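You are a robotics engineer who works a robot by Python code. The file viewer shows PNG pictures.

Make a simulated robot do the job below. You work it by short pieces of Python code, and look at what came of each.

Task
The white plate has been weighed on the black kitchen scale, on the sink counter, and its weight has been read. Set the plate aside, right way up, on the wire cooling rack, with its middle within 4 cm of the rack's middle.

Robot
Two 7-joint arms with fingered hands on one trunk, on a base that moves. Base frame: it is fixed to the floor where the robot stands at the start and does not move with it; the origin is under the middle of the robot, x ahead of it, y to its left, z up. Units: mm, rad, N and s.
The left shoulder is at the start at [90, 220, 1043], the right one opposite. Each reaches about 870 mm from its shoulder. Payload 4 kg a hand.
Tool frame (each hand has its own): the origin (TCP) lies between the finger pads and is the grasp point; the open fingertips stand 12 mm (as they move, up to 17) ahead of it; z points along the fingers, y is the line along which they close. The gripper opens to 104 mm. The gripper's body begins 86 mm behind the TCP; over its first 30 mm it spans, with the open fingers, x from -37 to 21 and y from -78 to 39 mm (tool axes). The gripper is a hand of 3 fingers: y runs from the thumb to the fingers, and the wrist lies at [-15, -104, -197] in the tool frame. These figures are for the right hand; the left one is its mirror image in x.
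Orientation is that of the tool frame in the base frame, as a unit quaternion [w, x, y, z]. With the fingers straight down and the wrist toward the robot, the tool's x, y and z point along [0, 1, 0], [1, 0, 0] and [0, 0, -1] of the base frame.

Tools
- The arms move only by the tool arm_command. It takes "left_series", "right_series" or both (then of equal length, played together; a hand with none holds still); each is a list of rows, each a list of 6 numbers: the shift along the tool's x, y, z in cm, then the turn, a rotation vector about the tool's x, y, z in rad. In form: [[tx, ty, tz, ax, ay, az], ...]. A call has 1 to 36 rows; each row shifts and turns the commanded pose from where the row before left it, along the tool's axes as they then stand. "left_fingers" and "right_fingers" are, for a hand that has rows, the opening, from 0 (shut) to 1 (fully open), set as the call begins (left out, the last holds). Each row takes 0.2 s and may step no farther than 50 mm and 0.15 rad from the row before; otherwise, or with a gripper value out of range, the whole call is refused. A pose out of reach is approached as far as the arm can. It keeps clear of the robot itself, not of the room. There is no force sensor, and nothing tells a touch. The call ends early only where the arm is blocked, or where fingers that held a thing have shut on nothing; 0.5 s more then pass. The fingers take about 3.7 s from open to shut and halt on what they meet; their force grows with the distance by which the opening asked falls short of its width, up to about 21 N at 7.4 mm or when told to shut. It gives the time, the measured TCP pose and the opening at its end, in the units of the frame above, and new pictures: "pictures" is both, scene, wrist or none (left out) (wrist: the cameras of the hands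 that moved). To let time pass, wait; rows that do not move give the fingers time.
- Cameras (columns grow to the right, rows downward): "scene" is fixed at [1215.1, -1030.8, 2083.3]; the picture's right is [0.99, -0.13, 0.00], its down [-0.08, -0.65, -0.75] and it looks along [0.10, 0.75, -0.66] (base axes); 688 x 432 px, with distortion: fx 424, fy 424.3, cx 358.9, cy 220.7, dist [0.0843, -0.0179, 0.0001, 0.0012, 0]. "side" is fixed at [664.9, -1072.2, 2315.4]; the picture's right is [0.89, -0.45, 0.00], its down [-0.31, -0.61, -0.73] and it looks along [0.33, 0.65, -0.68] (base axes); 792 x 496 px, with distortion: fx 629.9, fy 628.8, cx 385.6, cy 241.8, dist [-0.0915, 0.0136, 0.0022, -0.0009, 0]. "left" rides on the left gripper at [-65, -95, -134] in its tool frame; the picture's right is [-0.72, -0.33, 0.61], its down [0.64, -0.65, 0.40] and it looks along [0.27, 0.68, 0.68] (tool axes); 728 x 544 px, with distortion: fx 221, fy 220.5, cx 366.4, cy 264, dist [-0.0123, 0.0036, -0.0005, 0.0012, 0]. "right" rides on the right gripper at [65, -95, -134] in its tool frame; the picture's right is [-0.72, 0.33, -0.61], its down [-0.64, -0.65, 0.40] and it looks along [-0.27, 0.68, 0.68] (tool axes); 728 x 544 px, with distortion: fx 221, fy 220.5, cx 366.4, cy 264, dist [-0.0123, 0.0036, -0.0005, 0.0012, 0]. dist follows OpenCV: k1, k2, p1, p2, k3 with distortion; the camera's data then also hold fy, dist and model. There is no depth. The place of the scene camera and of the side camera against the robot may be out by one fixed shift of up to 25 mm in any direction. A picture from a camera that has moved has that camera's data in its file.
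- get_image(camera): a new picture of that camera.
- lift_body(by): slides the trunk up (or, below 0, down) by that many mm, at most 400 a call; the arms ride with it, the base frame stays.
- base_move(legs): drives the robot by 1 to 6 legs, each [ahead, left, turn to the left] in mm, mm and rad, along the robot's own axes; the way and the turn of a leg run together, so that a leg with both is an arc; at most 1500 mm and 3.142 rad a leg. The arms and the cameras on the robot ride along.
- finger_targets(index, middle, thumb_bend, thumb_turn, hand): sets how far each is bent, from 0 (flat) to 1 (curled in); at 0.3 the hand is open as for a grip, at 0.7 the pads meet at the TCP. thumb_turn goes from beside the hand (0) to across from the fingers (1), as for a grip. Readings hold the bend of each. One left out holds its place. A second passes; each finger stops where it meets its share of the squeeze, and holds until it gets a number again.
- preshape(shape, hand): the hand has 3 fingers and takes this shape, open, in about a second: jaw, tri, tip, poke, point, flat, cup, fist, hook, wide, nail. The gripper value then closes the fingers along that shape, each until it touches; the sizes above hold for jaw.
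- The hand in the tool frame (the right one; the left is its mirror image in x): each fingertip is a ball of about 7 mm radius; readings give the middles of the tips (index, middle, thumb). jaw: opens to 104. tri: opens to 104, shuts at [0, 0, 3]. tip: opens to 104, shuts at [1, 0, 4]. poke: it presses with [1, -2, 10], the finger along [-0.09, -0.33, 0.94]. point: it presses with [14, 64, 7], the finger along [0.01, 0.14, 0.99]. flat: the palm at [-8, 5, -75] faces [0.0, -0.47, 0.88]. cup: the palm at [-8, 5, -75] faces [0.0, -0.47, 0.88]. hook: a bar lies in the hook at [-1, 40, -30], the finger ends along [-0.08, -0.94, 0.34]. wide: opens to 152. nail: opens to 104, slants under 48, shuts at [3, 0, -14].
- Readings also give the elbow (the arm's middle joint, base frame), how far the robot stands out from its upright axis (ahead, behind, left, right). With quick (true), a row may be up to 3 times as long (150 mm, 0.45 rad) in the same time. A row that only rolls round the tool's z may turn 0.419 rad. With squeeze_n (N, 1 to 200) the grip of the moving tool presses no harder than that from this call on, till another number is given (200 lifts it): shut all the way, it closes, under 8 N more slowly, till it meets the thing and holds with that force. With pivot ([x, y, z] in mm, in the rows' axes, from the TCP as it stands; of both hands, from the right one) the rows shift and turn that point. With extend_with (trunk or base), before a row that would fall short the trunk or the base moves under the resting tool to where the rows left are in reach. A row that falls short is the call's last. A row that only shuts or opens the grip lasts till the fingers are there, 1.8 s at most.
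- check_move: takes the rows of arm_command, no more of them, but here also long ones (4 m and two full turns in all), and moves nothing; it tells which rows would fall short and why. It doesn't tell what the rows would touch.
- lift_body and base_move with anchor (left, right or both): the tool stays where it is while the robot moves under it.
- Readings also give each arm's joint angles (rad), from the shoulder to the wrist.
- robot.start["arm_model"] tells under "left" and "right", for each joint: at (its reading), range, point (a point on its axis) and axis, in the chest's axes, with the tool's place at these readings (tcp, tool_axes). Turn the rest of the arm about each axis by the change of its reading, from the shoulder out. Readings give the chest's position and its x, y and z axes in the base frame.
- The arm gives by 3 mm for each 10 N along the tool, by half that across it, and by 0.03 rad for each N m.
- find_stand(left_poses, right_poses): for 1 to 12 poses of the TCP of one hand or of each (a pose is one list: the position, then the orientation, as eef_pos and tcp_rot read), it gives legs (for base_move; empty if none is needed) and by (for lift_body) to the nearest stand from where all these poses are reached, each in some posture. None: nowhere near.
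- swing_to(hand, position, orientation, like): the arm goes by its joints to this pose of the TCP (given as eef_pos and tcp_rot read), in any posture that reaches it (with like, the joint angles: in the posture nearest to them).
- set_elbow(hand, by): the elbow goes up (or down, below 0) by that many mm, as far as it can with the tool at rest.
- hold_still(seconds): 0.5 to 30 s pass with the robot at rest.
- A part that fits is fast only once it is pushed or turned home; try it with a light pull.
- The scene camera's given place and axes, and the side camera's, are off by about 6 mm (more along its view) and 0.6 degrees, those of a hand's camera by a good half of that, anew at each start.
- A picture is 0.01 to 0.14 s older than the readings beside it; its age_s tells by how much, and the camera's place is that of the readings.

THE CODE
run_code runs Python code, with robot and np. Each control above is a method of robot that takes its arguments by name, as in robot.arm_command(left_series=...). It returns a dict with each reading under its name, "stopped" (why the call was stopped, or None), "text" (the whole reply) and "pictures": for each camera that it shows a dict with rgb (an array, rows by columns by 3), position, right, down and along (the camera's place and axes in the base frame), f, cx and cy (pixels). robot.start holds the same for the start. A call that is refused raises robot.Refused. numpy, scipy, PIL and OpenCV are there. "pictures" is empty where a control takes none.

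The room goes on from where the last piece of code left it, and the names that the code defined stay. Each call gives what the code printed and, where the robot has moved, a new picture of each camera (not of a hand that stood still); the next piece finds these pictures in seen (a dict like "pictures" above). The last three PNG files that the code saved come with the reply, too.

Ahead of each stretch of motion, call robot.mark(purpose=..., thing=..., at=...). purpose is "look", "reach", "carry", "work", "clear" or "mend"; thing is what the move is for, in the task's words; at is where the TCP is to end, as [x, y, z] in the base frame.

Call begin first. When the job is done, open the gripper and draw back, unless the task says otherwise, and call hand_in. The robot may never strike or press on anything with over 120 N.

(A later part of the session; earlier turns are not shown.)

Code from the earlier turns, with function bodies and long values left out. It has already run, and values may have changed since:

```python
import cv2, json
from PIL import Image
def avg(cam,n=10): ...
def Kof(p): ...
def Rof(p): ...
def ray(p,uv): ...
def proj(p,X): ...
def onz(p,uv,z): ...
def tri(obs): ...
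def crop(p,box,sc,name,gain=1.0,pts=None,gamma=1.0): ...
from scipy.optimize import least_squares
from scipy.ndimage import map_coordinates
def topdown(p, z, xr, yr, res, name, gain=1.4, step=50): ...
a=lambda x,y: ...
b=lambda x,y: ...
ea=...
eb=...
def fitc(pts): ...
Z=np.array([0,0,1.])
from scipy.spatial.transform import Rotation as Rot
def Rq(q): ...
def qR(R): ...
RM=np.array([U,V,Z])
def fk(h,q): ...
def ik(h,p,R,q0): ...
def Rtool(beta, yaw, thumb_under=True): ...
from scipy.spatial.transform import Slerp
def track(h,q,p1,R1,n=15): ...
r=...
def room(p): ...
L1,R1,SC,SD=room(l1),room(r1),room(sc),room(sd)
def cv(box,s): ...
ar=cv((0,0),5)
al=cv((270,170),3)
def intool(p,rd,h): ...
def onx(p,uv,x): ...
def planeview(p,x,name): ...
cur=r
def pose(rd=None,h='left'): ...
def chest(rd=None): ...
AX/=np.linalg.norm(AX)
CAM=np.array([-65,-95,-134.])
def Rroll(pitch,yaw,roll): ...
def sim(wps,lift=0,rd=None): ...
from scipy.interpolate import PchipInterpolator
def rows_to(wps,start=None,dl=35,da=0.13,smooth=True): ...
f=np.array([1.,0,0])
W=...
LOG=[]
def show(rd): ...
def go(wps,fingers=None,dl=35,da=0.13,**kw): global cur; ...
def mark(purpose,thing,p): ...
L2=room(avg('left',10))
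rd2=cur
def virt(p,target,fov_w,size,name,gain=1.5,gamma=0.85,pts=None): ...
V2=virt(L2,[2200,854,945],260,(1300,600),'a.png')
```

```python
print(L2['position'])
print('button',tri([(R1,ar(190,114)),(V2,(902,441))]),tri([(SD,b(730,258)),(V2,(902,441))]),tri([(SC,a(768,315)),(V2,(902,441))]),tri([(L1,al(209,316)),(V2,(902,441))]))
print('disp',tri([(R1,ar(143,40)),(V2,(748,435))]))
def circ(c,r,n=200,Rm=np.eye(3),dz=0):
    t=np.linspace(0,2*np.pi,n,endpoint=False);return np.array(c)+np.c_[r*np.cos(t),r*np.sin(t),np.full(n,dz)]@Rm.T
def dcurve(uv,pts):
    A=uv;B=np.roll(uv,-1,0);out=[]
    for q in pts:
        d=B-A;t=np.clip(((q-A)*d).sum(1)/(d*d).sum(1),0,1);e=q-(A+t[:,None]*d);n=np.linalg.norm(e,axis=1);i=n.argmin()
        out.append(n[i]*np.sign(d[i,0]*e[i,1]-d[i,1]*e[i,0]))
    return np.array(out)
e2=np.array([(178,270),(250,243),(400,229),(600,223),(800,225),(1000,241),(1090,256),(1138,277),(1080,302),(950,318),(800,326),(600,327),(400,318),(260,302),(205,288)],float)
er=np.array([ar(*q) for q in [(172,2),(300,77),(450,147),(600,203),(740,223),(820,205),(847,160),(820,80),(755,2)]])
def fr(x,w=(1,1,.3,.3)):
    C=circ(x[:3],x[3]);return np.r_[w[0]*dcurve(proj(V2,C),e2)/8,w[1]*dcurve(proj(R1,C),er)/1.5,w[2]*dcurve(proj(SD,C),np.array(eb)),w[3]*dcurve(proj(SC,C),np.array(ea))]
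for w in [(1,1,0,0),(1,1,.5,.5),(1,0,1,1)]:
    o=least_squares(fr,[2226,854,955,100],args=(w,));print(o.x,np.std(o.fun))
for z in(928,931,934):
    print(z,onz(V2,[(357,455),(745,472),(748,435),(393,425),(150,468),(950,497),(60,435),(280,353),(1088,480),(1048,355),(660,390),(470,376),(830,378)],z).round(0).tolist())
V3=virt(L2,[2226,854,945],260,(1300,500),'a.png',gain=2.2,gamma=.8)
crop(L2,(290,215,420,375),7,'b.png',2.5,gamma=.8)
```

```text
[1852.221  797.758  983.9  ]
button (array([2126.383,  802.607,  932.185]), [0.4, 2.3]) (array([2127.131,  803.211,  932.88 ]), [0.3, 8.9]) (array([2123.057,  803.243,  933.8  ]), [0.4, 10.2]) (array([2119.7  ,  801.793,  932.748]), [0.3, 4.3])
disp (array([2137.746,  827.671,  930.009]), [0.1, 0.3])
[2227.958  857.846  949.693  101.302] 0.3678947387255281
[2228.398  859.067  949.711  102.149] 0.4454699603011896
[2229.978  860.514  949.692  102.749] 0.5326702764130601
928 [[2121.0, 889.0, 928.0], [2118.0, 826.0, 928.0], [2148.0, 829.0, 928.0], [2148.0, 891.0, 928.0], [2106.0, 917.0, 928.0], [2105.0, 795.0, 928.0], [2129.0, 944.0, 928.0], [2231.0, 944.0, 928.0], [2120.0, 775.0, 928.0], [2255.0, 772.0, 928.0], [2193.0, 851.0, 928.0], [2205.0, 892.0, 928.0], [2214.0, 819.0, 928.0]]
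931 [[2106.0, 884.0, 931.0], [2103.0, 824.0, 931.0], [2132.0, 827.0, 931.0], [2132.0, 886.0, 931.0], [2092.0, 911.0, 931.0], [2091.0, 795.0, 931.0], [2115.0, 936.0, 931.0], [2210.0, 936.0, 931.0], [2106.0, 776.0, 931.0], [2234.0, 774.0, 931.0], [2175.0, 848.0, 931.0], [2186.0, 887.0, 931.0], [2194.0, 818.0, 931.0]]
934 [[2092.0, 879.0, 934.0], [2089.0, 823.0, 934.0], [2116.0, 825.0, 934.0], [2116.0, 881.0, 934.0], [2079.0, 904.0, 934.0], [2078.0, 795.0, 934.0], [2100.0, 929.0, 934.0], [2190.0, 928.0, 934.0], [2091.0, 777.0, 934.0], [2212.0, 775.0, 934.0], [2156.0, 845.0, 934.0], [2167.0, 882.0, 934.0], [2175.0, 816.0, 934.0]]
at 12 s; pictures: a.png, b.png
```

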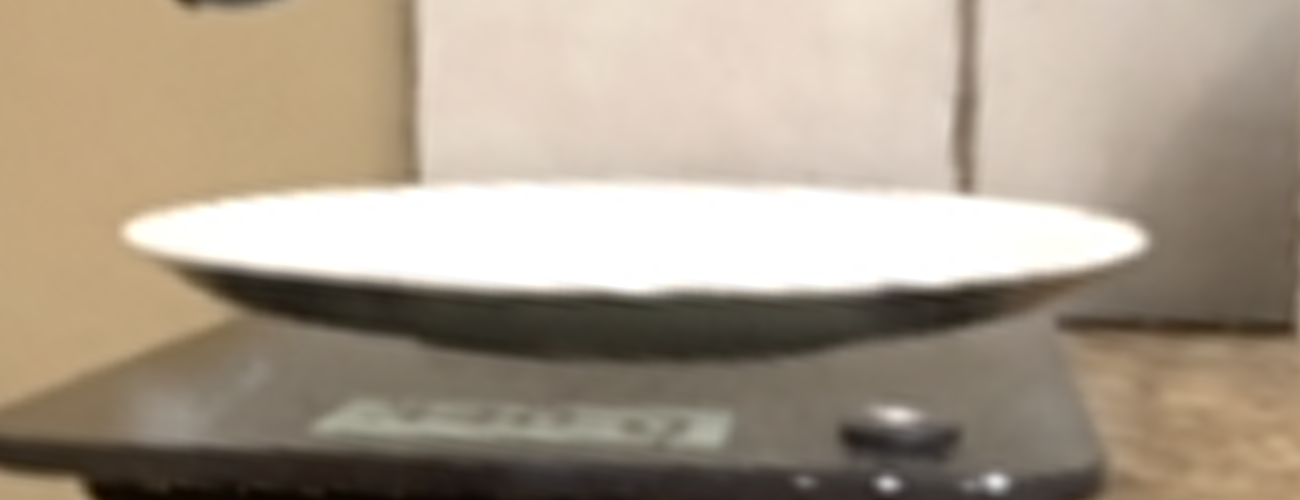

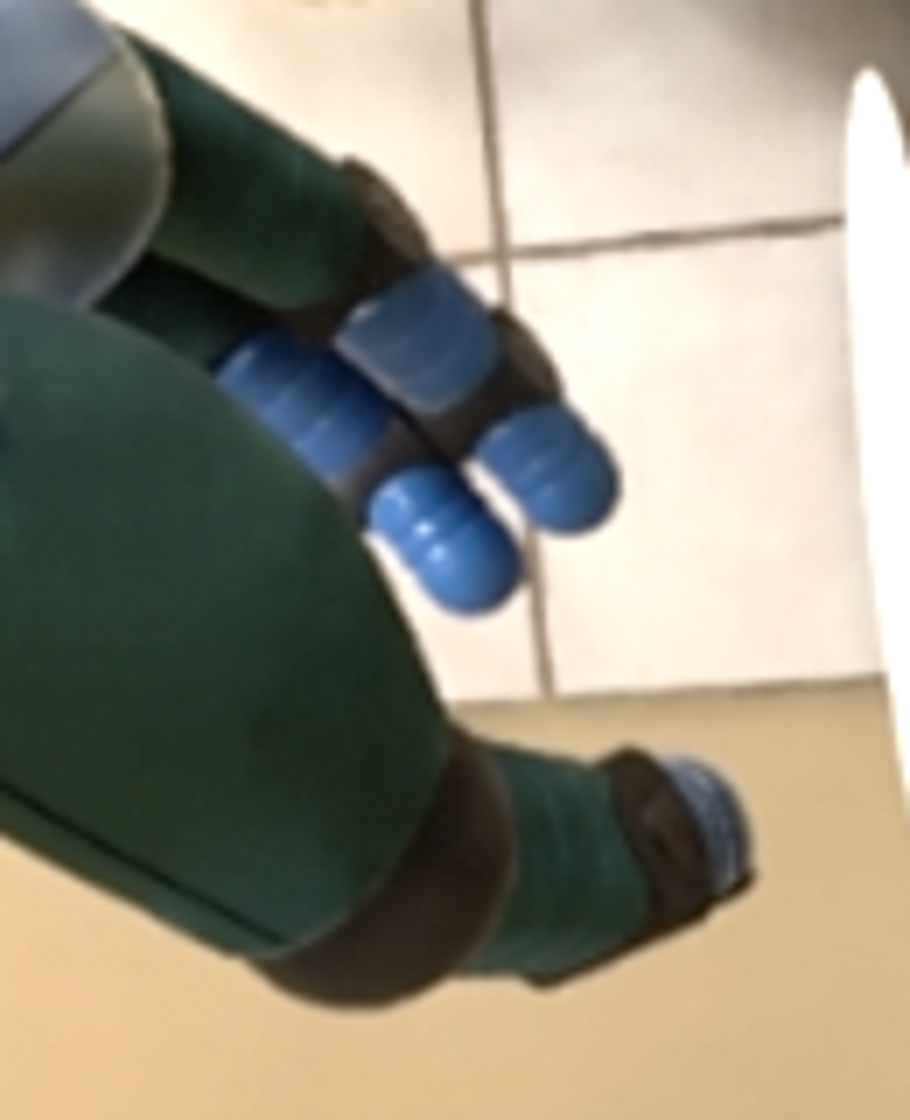

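```python
def intool2(p,rd):
    t,R=pose(rd);q=dict(p);q['position']=R.T@(p['position']-t)
    for k in('right','down','along'): q[k]=R.T@np.array(p[k])
    return q
LT2=intool2(L2,rd2);c2=cv((290,215),7)
print(LT2['position'],(proj(LT2,rd2['left_fingertips'])-[290,215]+.5)*7)
for n,q,xs in [('i tip',(560,475),(-6,)),('i dip',(478,392),(-7,-9)),('i pip',(345,268),(-9,-11)),('m tip',(465,558),(11,)),('m dip',(385,465),(12,14)),('m pip',(260,345),(14,16)),('t tip',(680,830),(0,)),('t ip',(620,845),(0,-1)),('t mcp',(370,850),(0,-1))]:
    print(n,[onx(LT2,c2(*q),x).round(1) for x in xs])
sc2=avg('scene',6);sd2=avg('side',6)
crop(sc2,(490,160,590,220),10,'b.png',1.8)
# underside profile
sil=np.array([(165,258),(190,277),(220,296),(250,312),(300,325),(350,334),(400,340),(450,349),(520,358),(640,362),(760,359),(840,346),(900,339),(960,327),(1020,311),(1060,292),(1095,272)],float)
C0=np.array([2228,857.8])
for rr in(98,95,90,85,80,75,70,60,50,45,40):
    zs=np.arange(955,920,-.25);zl=None
    for z in zs:
        uv=proj(V3,circ([*C0,z],rr));m=(uv[:,0]>sil[0,0])&(uv[:,0]<sil[-1,0])
        if np.sort(uv[m,1]-np.interp(uv[m,0],sil[:,0],sil[:,1]))[-4]>0: zl=z;break
    print(rr,zl)
topdown(L2,927,(1860,2110),(550,1000),0.4,'a.png',1.6)
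topdown(L1,927,(1860,2110),(550,1000),0.4,'c.png',1.6)
```

```text
[ -64.726  -95.187 -133.297] [[575.849 485.876]
 [471.757 569.388]
 [675.727 831.45 ]]
i tip [array([-6. , 22.4,  1.5])]
i dip [array([ -7. ,  28.6, -12.2]), array([ -9. ,  24.3, -16.4])]
i pip [array([ -9. ,  34.2, -34.6]), array([-11. ,  29.6, -38.2])]
m tip [array([11. , 23. ,  2.6])]
m dip [array([12. , 36.1, -6.2]), array([14. , 39.5, -2.9])]
m pip [array([ 14. ,  51.9, -21.6]), array([ 16. ,  55.7, -18.8])]
t tip [array([  0. , -23.1,   4.1])]
t ip [array([  0. , -27.8,  -9.6]), array([ -1. , -28.8, -11.5])]
t mcp [array([  0. , -36.3, -47.2]), array([ -1. , -37.2, -48.6])]
98 946.75
95 946.5
90 944.75
85 941.0
80 937.75
75 936.0
70 935.0
60 932.75
50 930.25
45 929.25
40 928.5
at 12 s; pictures: b.png, a.png, c.png
```

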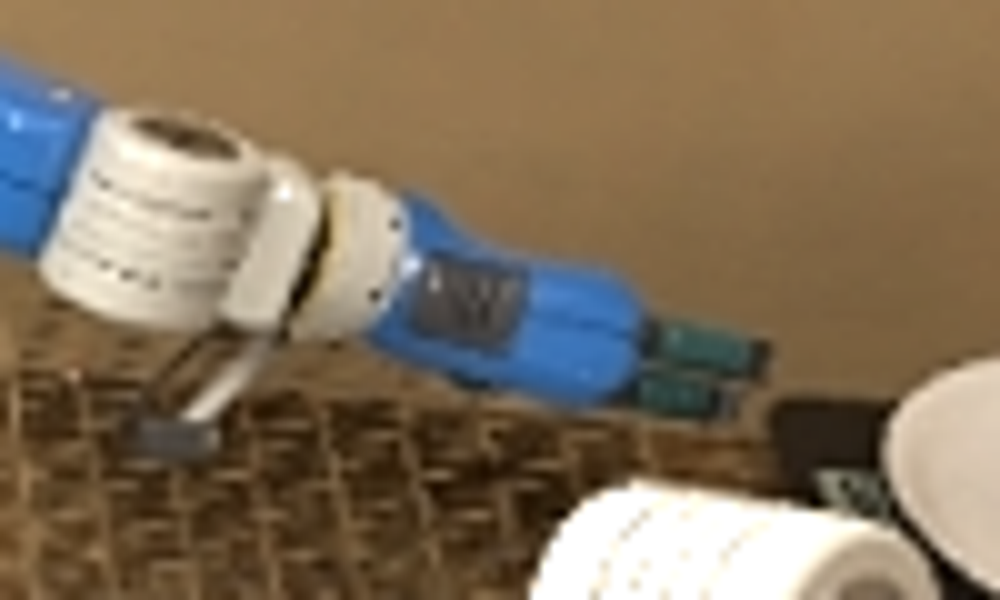

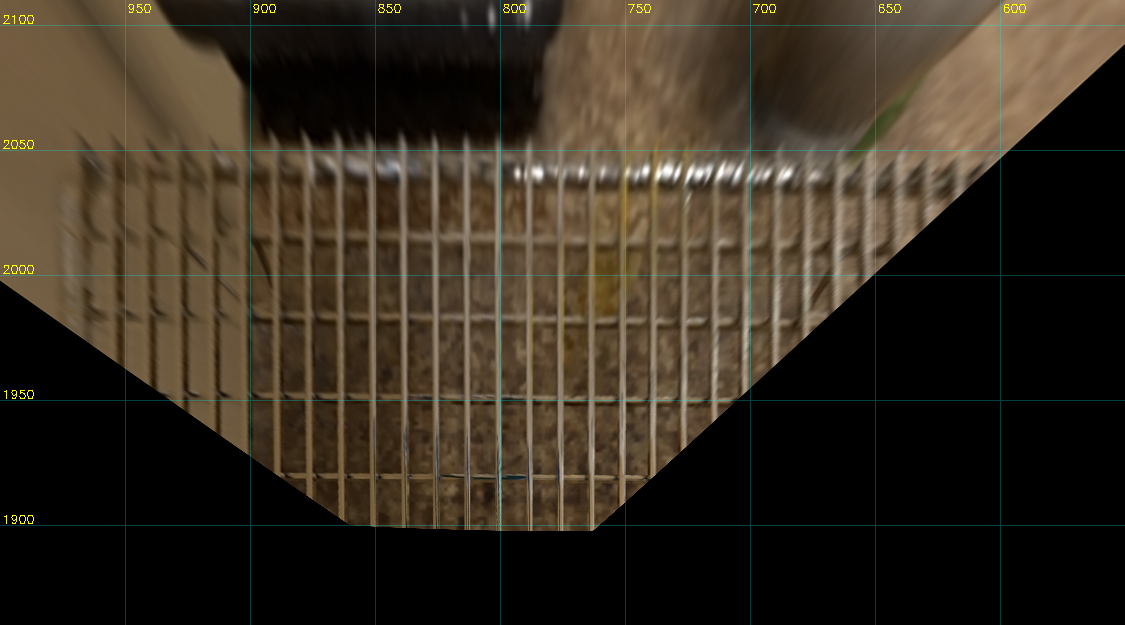

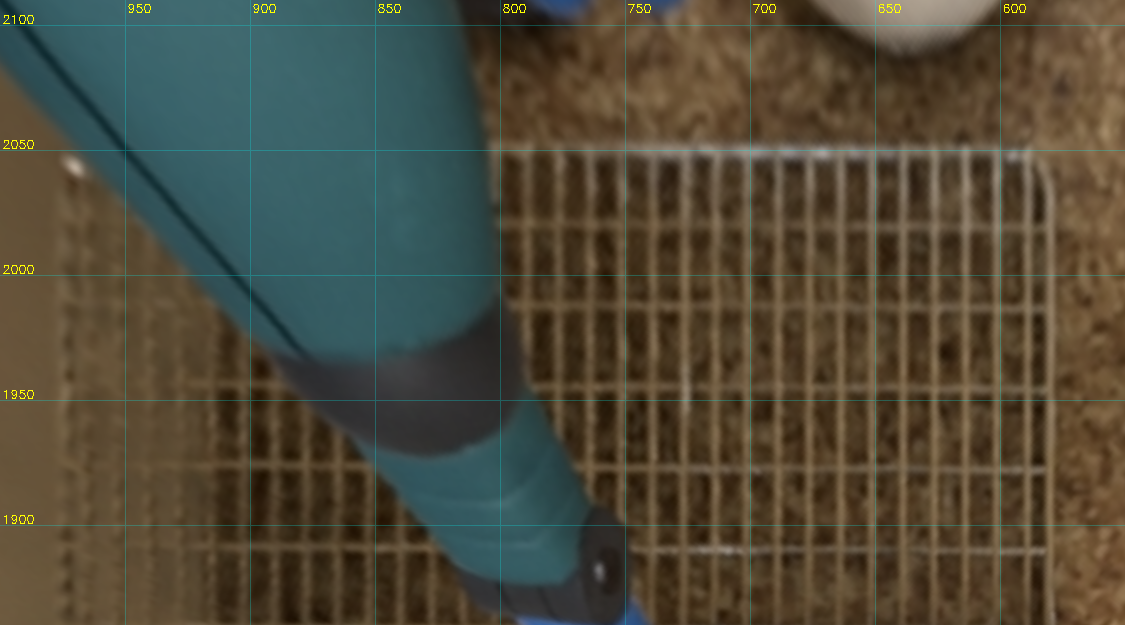

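```python
YAW=-20
fw=np.array([np.cos(np.radians(YAW)),np.sin(np.radians(YAW)),0])
PC=np.array([2228,858,0.])
def at(pt_tool,world,R): return np.array(world,float)-R@np.array(pt_tool,float)
Rd=Rtool(64,YAW);FT=np.array([2.6,13.5,4.2])
hov=at(FT,PC-92*fw+[0,0,968],Rd)
dn=at(FT,PC-84*fw+[0,0,950.5],Rd)
sim([(hov,Rd),(dn,Rd),(dn-72*fw,Rd),(at([0,-25,3],[2090,908,929],Rtool(43,YAW)),Rtool(43,YAW)),(at([0,-25,3],[1921-65,777+37,936],Rtool(47,-30)),Rtool(47,-30))])
print(robot.check_move(left_series=rows_to([(hov,Rd),(dn,Rd)]))['text'])
mark("reach","white plate",dn)
go([(hov,Rd)],fingers=0.135,dl=25,da=0.11)
L3=room(avg('left',8));rd3=cur
V4=virt(L3,[2190,870,945],260,(1300,800),'a.png',pts=circ([2228,857.8,949.7],101.3,60))
```

```text
[ 1.04  1.17 -0.61  1.03  1.73 -0.81 -0.47] 0.0 elb [1653.  939. 1020.] wr [1963.  968. 1097.] cam [1970.  880. 1045.]
[ 1.04  1.13 -0.61  1.    1.73 -0.79 -0.5 ] 0.0 elb [1658.  934. 1012.] wr [1971.  965. 1080.] cam [1977.  877. 1027.]
[ 0.8   1.35 -0.52  1.29  1.82 -0.74 -0.43] 0.0 elb [1588.  979. 1017.] wr [1903.  990. 1080.] cam [1910.  902. 1027.]
[ 0.61  1.15 -0.26  1.27  1.98 -0.48 -0.8 ] 0.0 elb [1592.  964.  945.] wr [1907.  991. 1007.] cam [1929.  898.  971.]
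[-0.46  1.4   0.51  2.15  1.99 -0.34 -0.5 ] 0.0 elb [1387. 1009.  990.] wr [1695.  924. 1028.] cam [1698.  830.  988.]
every row is in reach
left fingertips at the last pose, as now bent (base frame): [[2315.0, 223.0, 956.0], [2325.0, 237.0, 956.0], [2285.0, 253.0, 937.0]]
9 rows
stopped None t 14.0 tcp [2128.3  892.9  967. ] z [ 0.414 -0.157 -0.897] y [ 0.841 -0.31   0.443]
gap 15.3 bend [0.65, 0.65, 0.64, 1.0] tips [[-5.4, 13.7, 5.0], [11.0, 14.0, 3.9], [0.4, -15.0, 4.0]]
tips room [[2140.1, 882.8, 968.6], [2145.6, 898.2, 969.7], [2117.5, 897.3, 956.8]]
q [1.072, 1.194, -0.667, 1.031, 1.794, -0.796, -0.485] elbow [1649.  942. 1028.] chest [1365.  469. 1025.]
at 14 s; pictures: scene, left, side, a.png
```

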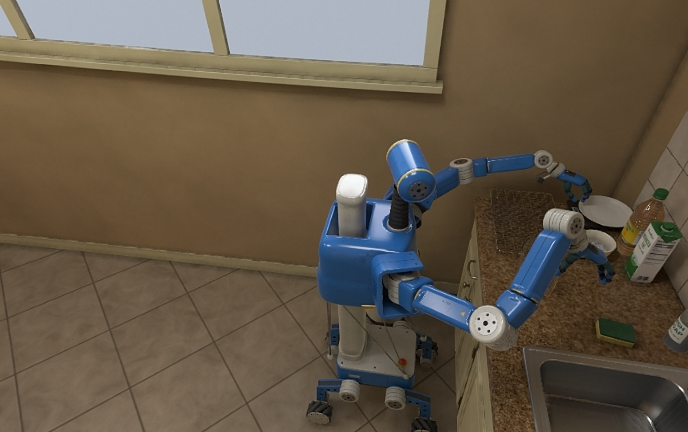

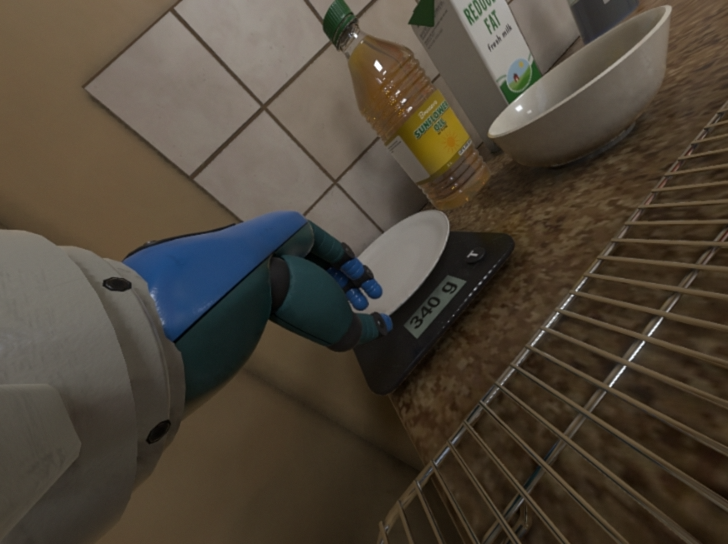

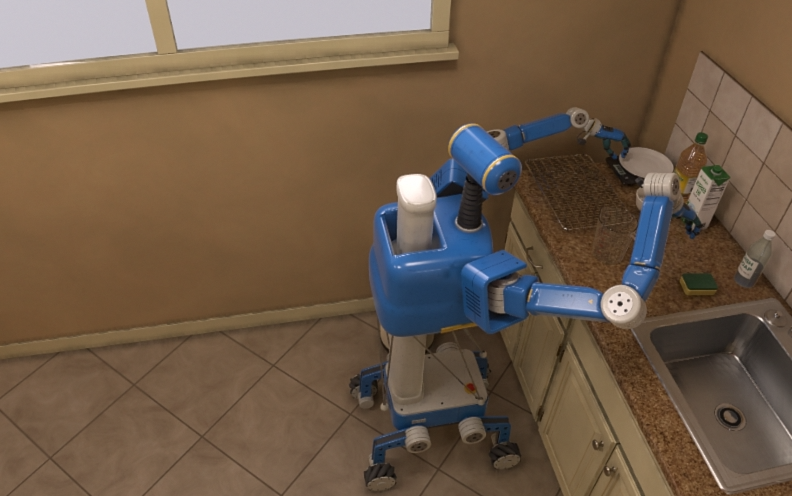

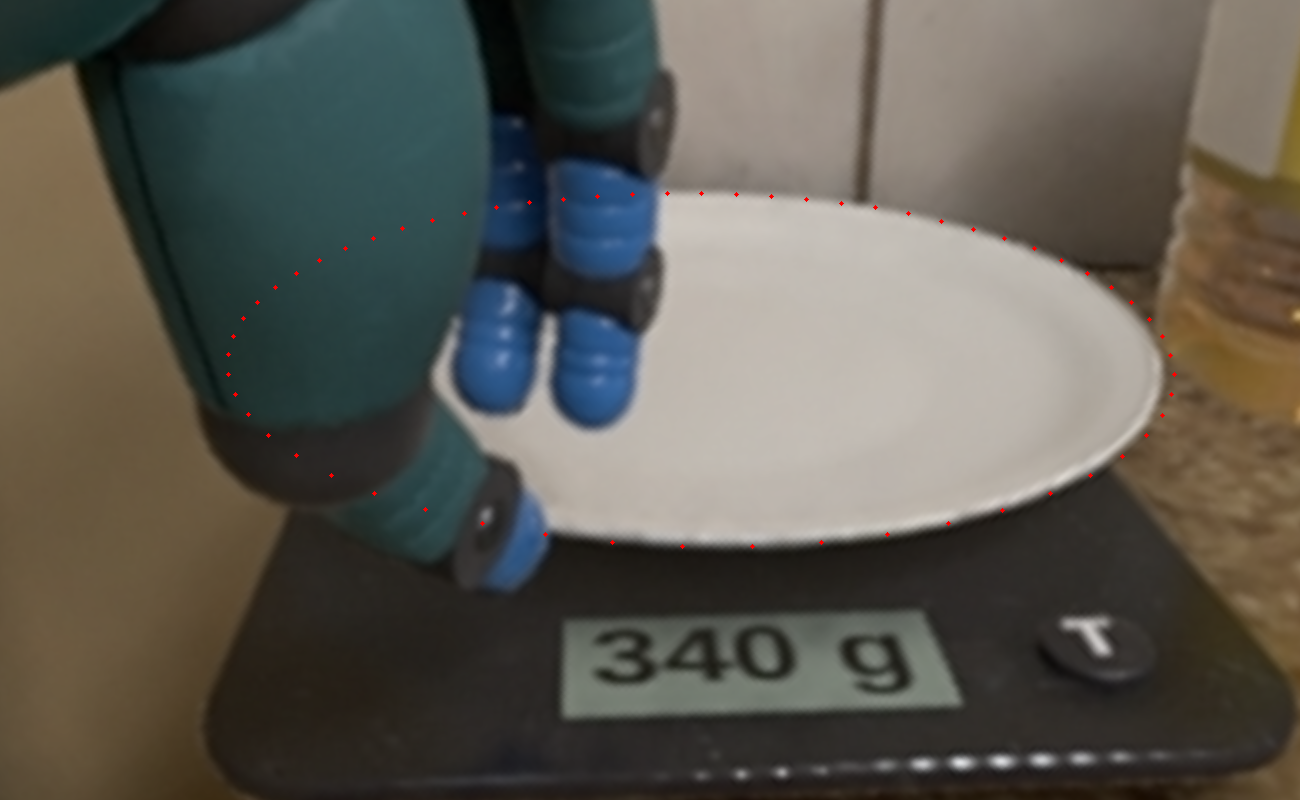

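```python
for q,w in [((563,719),(357,455)),((963,705),(745,472)),((921,611),(748,435)),((563,620),(393,425)),((1092,634),(902,441))]:
    print(tri([(V4,q),(V2,w)]))
e4=np.array([(680,190),(800,197),(900,212),(1000,238),(1100,284),(1150,335),(1163,380),(1145,430),(1100,469),(1000,508),(880,535),(750,546),(650,545),(560,536)],float)
o=least_squares(lambda x:np.r_[dcurve(proj(V2,circ(x[:3],x[3])),e2)/8,dcurve(proj(V4,circ(x[:3],x[3])),e4)/5],[2228,858,950,101]);print(o.x,np.std(o.fun))
topdown(L3,930,(2020,2260),(740,980),0.25,'a.png',2.2,step=20)
```

```text
(array([2113.199,  886.493,  929.454]), [2.1, 2.0])
(array([2115.048,  826.104,  928.206]), [3.5, 3.5])
(array([2136.328,  827.555,  930.176]), [0.5, 0.5])
(array([2136.244,  887.3  ,  930.311]), [1.9, 1.9])
(array([2126.599,  802.549,  931.716]), [1.1, 1.2])
[2228.981  859.31   949.424  101.841] 0.55736021786883
at 14 s; pictures: a.png
```

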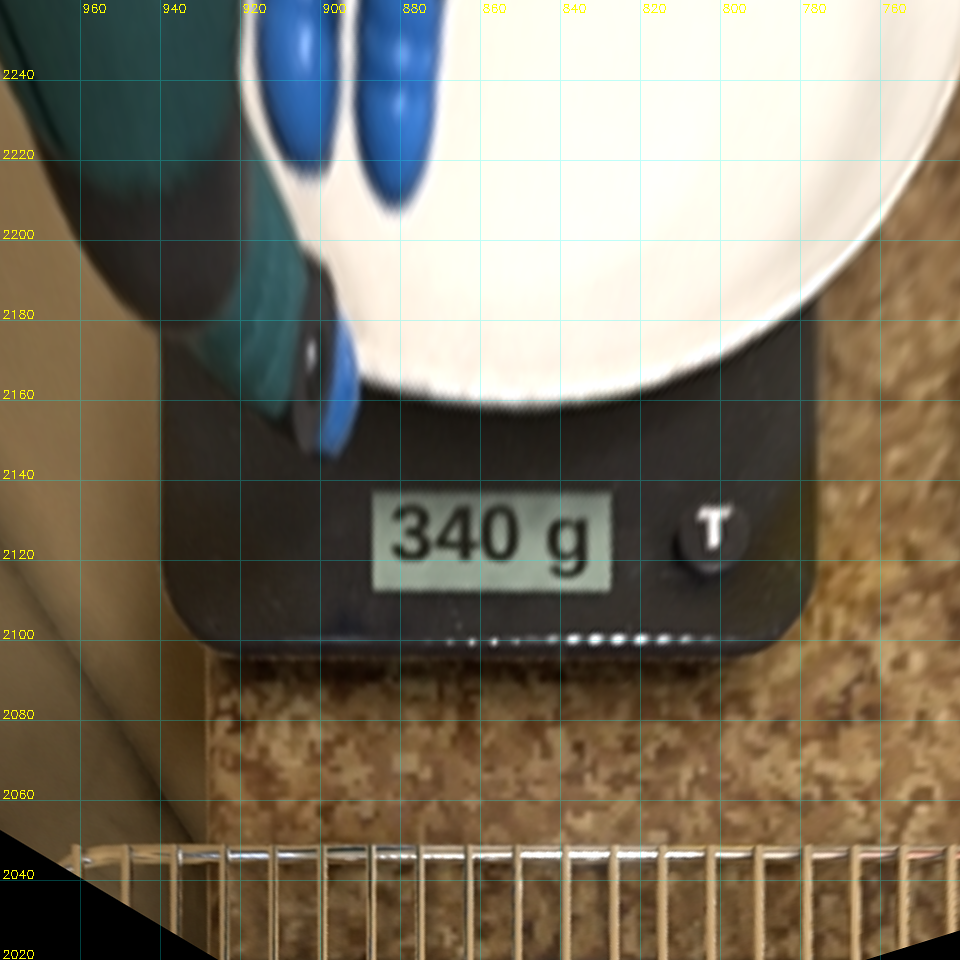

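```python
PC=np.array([2229,859,0.])
Rd=Rtool(66,YAW);FT=np.array([2.8,13.8,4.4])
dn=at(FT,PC-84*fw+[0,0,950.7],Rd)
go([(dn,Rd)],dl=7)
L4=room(avg('left',5));rd4=cur
V5=virt(L4,[2190,870,945],260,(1300,800),'a.png',pts=circ([2229,859.3,949.4],101.8,60))
```

```text
3 rows
stopped None t 15.1 tcp [2136.6  888.5  949.8] z [ 0.381 -0.136 -0.915] y [ 0.86  -0.312  0.404]
gap 15.3 bend [0.65, 0.65, 0.64, 1.0] tips [[-5.4, 13.7, 5.0], [11.0, 14.0, 3.9], [0.4, -15.0, 4.0]]
tips room [[2148.4, 878.4, 950.8], [2153.8, 893.9, 951.9], [2125.3, 893.0, 940.1]]
q [1.093, 1.155, -0.695, 0.986, 1.758, -0.806, -0.482] elbow [1660.  930. 1026.] chest [1365.  469. 1025.]
at 15 s; pictures: scene, left, side, a.png
```

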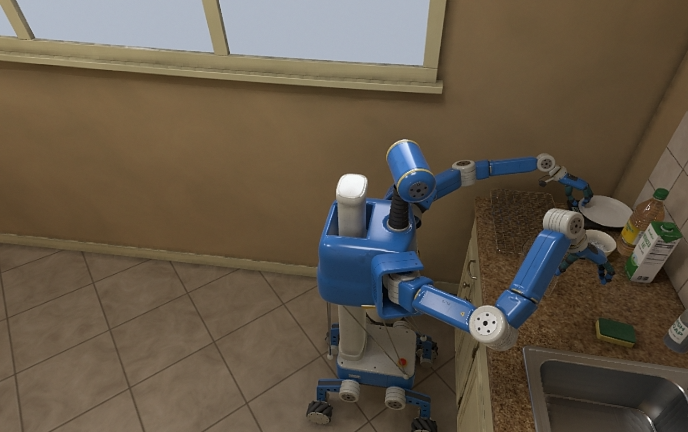

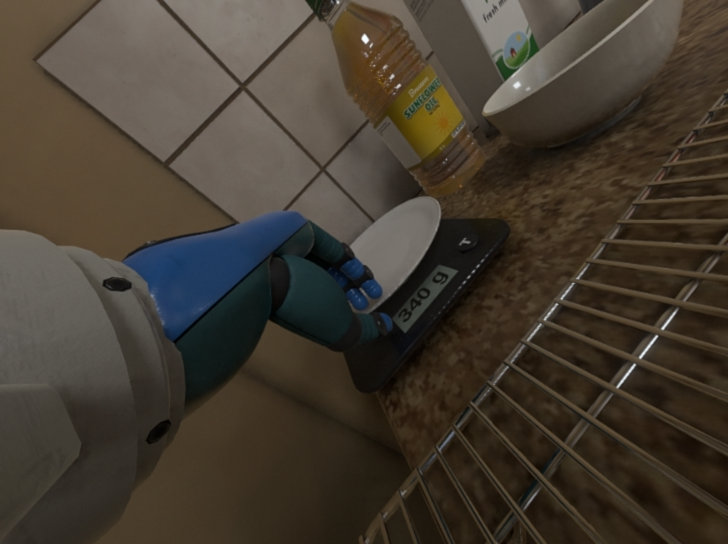

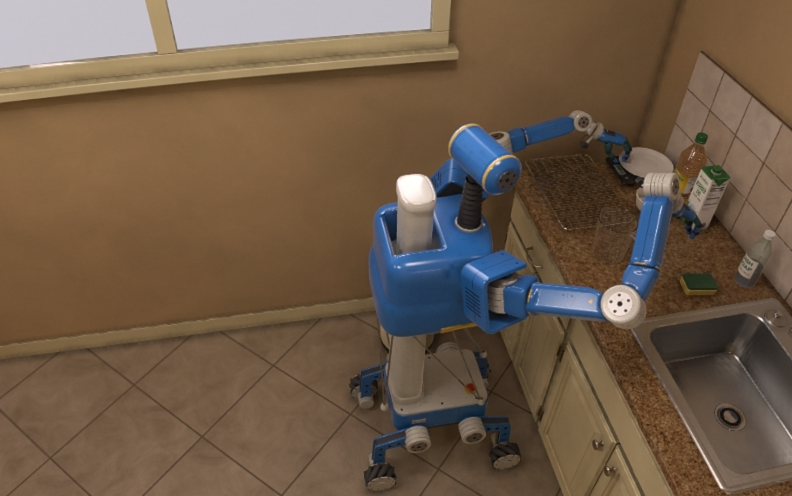

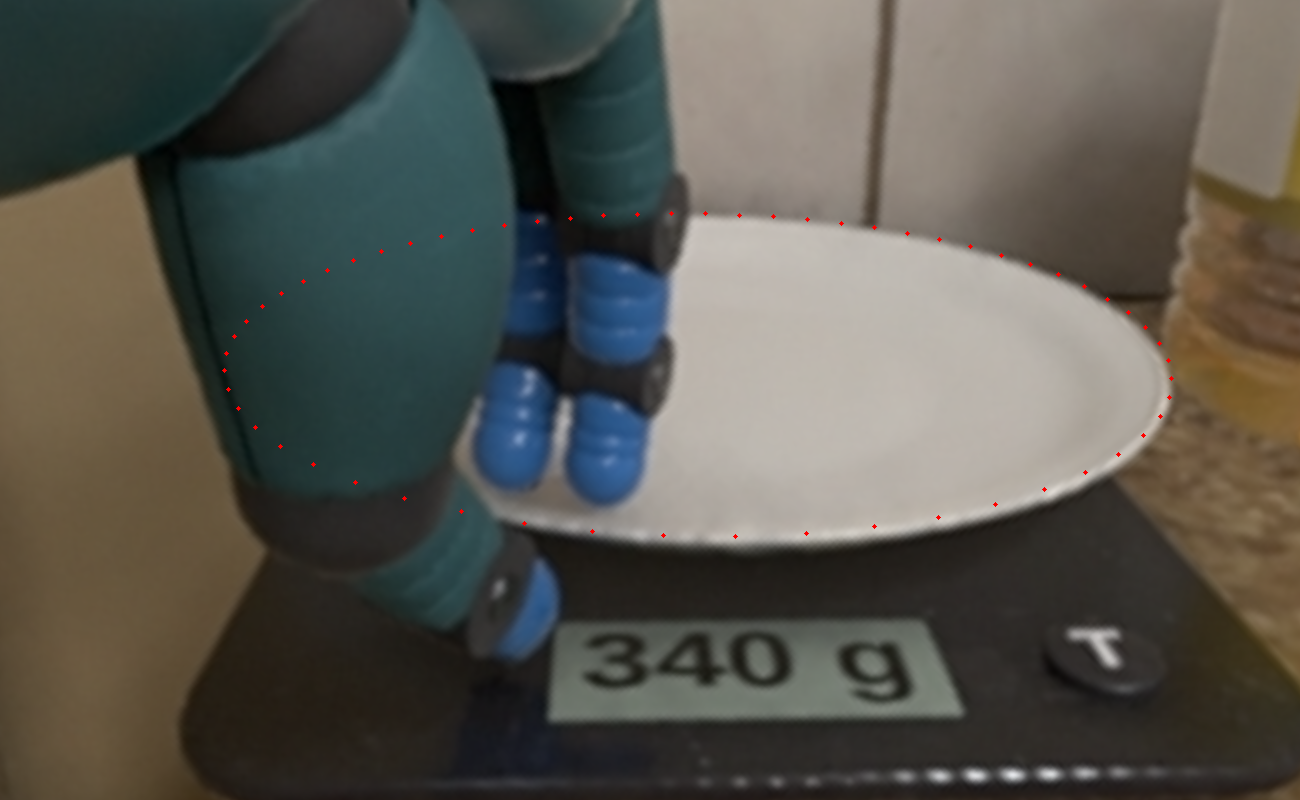

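```python
DISP=np.array([[2113,886.6,929.6],[2113,826.8,929.6],[2137.3,826.8,929.6],[2137.3,886.6,929.6]])
print(proj(V5,DISP),proj(V4,DISP))
mark("work","white plate",dn-70*fw)
go([(dn-5*fw+[0,0,-1],Rd,5),(dn-35*fw+[0,0,-1],Rd,8)])
L5=room(avg('left',5));rd5=cur
V6=virt(L5,[2170,875,945],260,(1300,800),'a.png',pts=circ(np.array([2229,859.3,949.4])-35*fw,101.8,60))
```

```text
[[549.184 710.388]
 [966.571 702.558]
 [923.829 608.475]
 [557.097 614.515]] [[563.955 717.891]
 [966.073 704.285]
 [924.012 610.06 ]
 [565.941 620.832]]
6 rows
stopped None t 16.9 tcp [2101.4  904.1  950. ] z [ 0.387 -0.135 -0.912] y [ 0.856 -0.314  0.41 ]
gap 14.7 bend [0.65, 0.64, 0.64, 1.0] tips [[-5.4, 13.7, 5.0], [10.6, 15.1, 3.4], [0.4, -15.0, 4.0]]
tips room [[2113.3, 894.0, 951.0], [2119.3, 908.8, 953.2], [2090.3, 908.6, 940.2]]
q [0.99, 1.286, -0.684, 1.157, 1.815, -0.761, -0.438] elbow [1622.  961. 1031.] chest [1365.  469. 1025.]
at 17 s; pictures: scene, left, side, a.png
```

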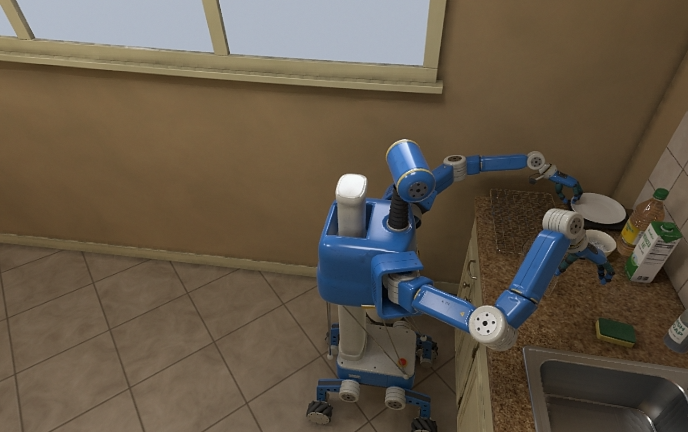

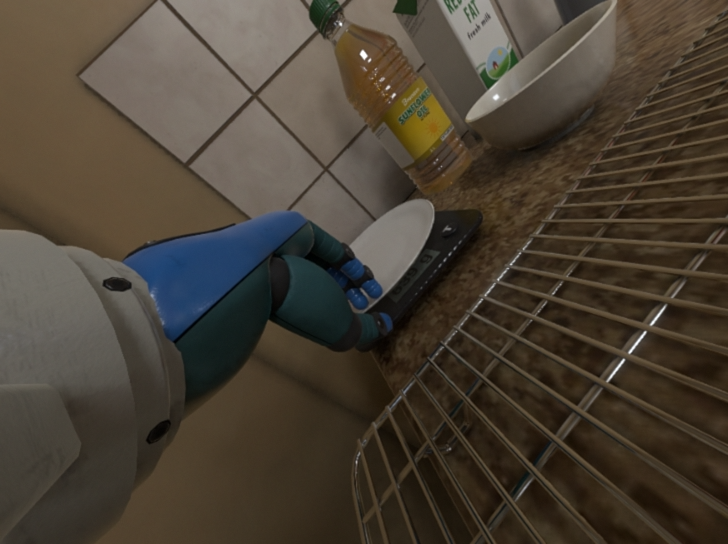

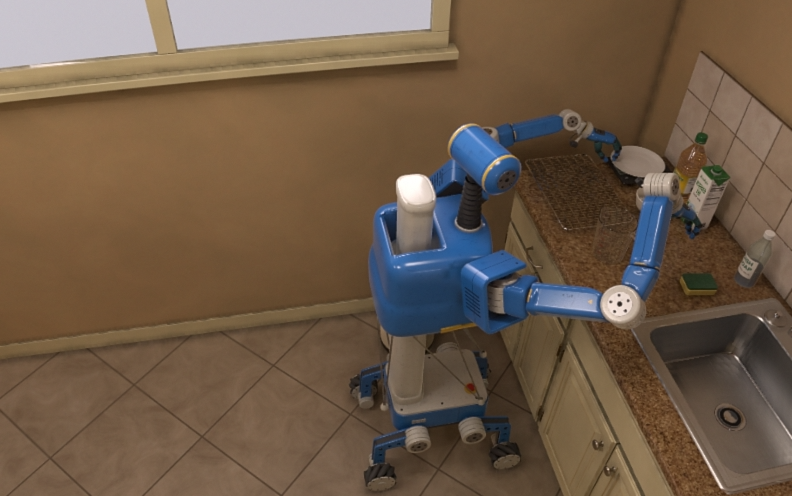

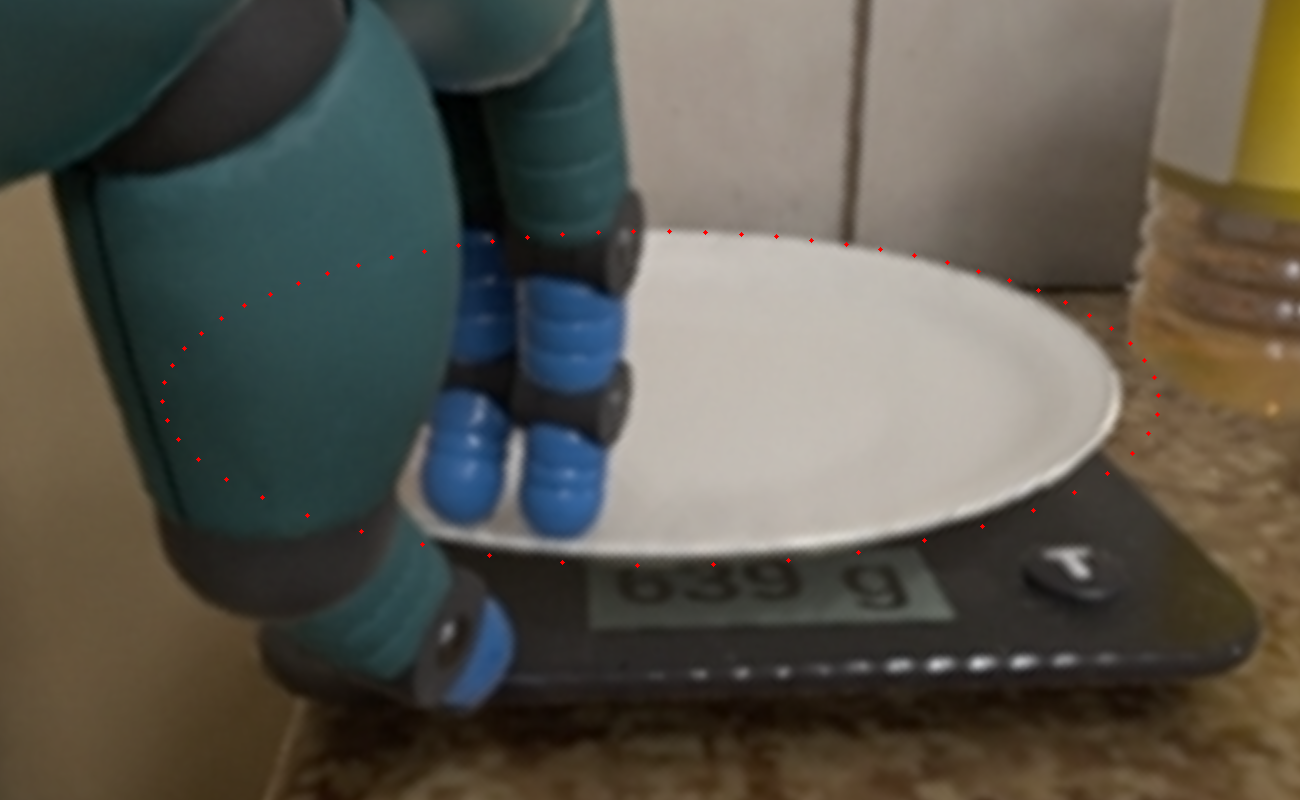

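```python
def fitplate(Vv,pts,z=949.6,r=101.8,x0=(2200,870)):
    o=least_squares(lambda x:dcurve(proj(Vv,circ([*x,z],r)),np.array(pts,float)),x0);return o.x,np.std(o.fun)
e6=[(650,230),(750,233),(850,245),(950,268),(1040,302),(1100,350),(1121,398),(1100,445),(1050,484),(950,524),(850,545),(750,556),(650,559),(550,555),(460,542)]
print(fitplate(V6,e6),proj(V6,DISP))
```

```text
(array([2197.675,  877.27 ]), np.float64(3.6001418574848256)) [[601.77  619.942]
 [968.756 606.722]
 [926.679 537.225]
 [597.633 547.827]]
at 17 s; pictures: none, as the robot has not moved
```

```python
p,R=pose()
e=p+[-38,6,-0.3]
Rg=Rtool(44,YAW)
ft=e+R@FT
up=at(FT,np.r_[(ft-7*fw)[:2],971],Rg)
mark("work","white plate",e)
go([(e,R)],dl=8)
mark("reach","white plate",[2075,915,946])
go([(pose()[0]+[0,0,9],R,9),(up,Rg,9)],da=0.1)
L6=room(avg('left',6));rd6=cur
V7=virt(L6,[2140,880,945],280,(1300,700),'a.png',pts=np.r_[circ([2163,884,949.4],101.8,60),DISP])
```

```text
5 rows
stopped None t 18.3 tcp [2064.   909.   948.7] z [ 0.388 -0.134 -0.912] y [ 0.857 -0.311  0.41 ]
gap 14.2 bend [0.64, 0.65, 0.64, 1.0] tips [[-5.4, 13.7, 5.0], [11.5, 13.1, 3.5], [0.4, -15.0, 4.0]]
tips room [[2075.8, 898.9, 949.7], [2080.5, 915.2, 950.9], [2052.8, 913.5, 938.9]]
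q [0.867, 1.41, -0.637, 1.328, 1.85, -0.712, -0.384] elbow [1585.  982. 1038.] chest [1365.  467. 1025.]
5 rows
stopped None t 19.9 tcp [2058.5  912.4  962.2] z [ 0.668 -0.248 -0.702] y [ 0.66  -0.239  0.712]
gap 14.1 bend [0.65, 0.65, 0.64, 1.0] tips [[-5.4, 13.7, 5.0], [11.4, 14.4, 3.8], [0.4, -15.0, 4.0]]
tips room [[2069.1, 902.9, 968.5], [2074.5, 918.8, 969.7], [2051.4, 915.4, 948.7]]
q [0.487, 1.374, -0.293, 1.45, 2.176, -0.391, -0.766] elbow [1543.  993.  984.] chest [1367.  467. 1023.]
at 20 s; pictures: scene, left, side, a.png
```

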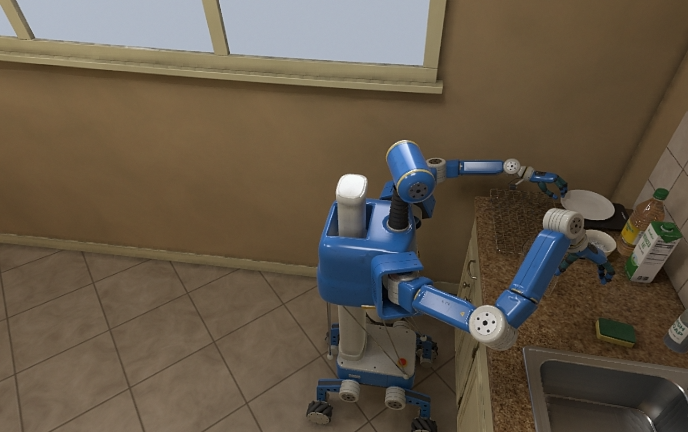

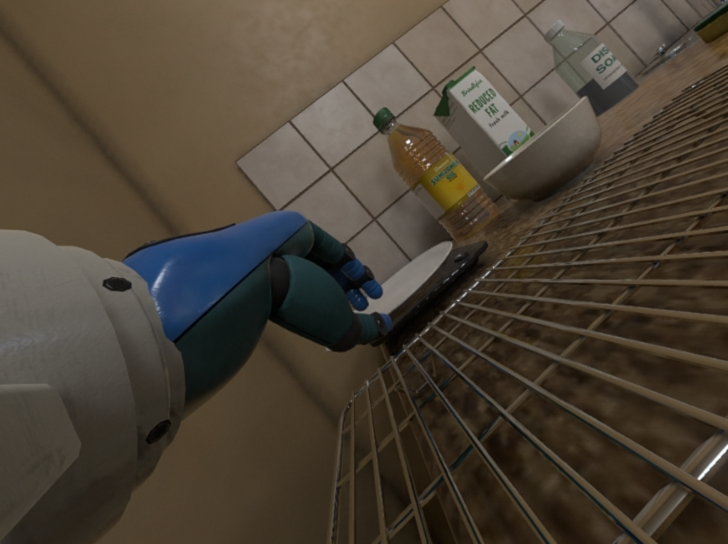

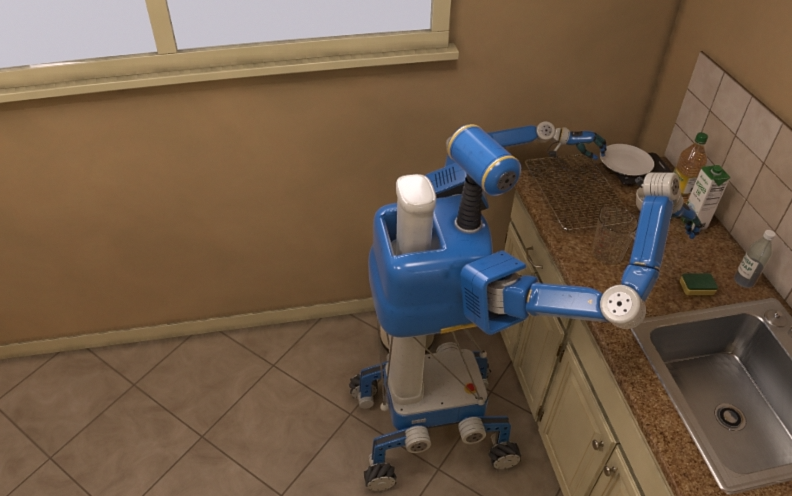

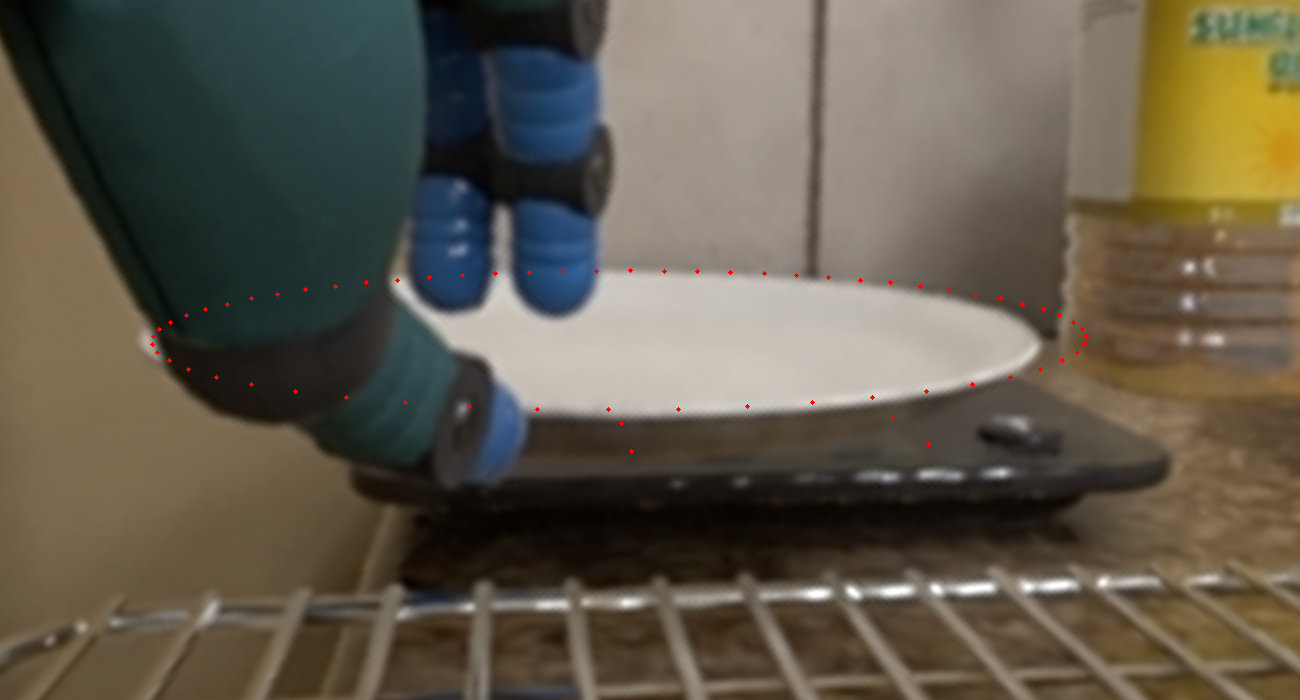

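```python
e7=np.array([(137,342),(150,325),(156,360),(400,275),(620,268),(750,273),(900,284),(1000,309),(1042,345),(1000,375),(900,401),(750,415),(650,417),(540,416)],float)
for rr in (101,102):
    o=least_squares(lambda x:dcurve(proj(V7,circ(x,rr)),e7),[2163,884,949.5]);print(o.x,np.std(o.fun))
print(proj(V7,[[2126.6,802.6,931.9]]))
def edgefit(p,c0,angs,z=949.6,r=101.8):
    g=p['rgb'][...,2].astype(float);c=np.array(c0,float)
    for it in range(3):
        pts=[]
        for t in np.radians(angs):
            rs=np.arange(r-14,r+14,.25);X=np.c_[c[0]+rs*np.cos(t),c[1]+rs*np.sin(t),np.full(len(rs),z)]
            uv=proj(p,X);v=map_coordinates(g,[uv[:,1],uv[:,0]],order=3);i=np.argmin(np.gradient(v));pts.append(X[i])
        x,s=fitc(np.array(pts));c=x[:2]
    return x,s
SD3=room(avg('side',5));SC3=room(avg('scene',5))
an=np.arange(-150,110,8)
print(edgefit(SD,(2231,861),an),edgefit(SD3,(2168,892),an))
an=np.r_[np.arange(-150,-80,8),np.arange(10,110,8)]
print(edgefit(SC,(2229,863),an),edgefit(SC3,(2168,892),an))
cur=robot.finger_targets(hand='left',index=0.8,middle=0.8,thumb_bend=0.53);show(cur)
L7=room(avg('left',4))
V8=virt(L7,[2100,890,955],220,(1100,800),'a.png')
```

```text
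[2166.163  889.045  948.028] 4.635915017188506
[2168.96   888.867  947.626] 4.635915126041356
[[1018.081  414.77 ]]
(array([2231.138,  861.982,  101.355]), np.float64(0.8598174316674744)) (array([2167.968,  895.195,  101.517]), np.float64(0.8650702414229424))
(array([2228.234,  862.921,  101.329]), np.float64(0.7861365903248577)) (array([2164.764,  894.629,  100.867]), np.float64(4.138168349375422))
stopped None t 21.1 tcp [2058.4  912.5  962.2] z [ 0.668 -0.248 -0.702] y [ 0.66  -0.239  0.712]
gap 10.2 bend [0.78, 0.79, 0.58, 1.0] tips [[-5.2, -8.6, -8.9], [10.6, -8.4, -14.5], [2.0, -30.6, 2.4]]
tips room [[2045.0, 911.9, 962.3], [2046.8, 928.1, 966.3], [2040.5, 921.1, 938.7]]
q [0.487, 1.374, -0.293, 1.449, 2.176, -0.393, -0.764] elbow [1543.  993.  984.] chest [1366.  467. 1023.]
at 21 s; pictures: scene, left, side, a.png
```

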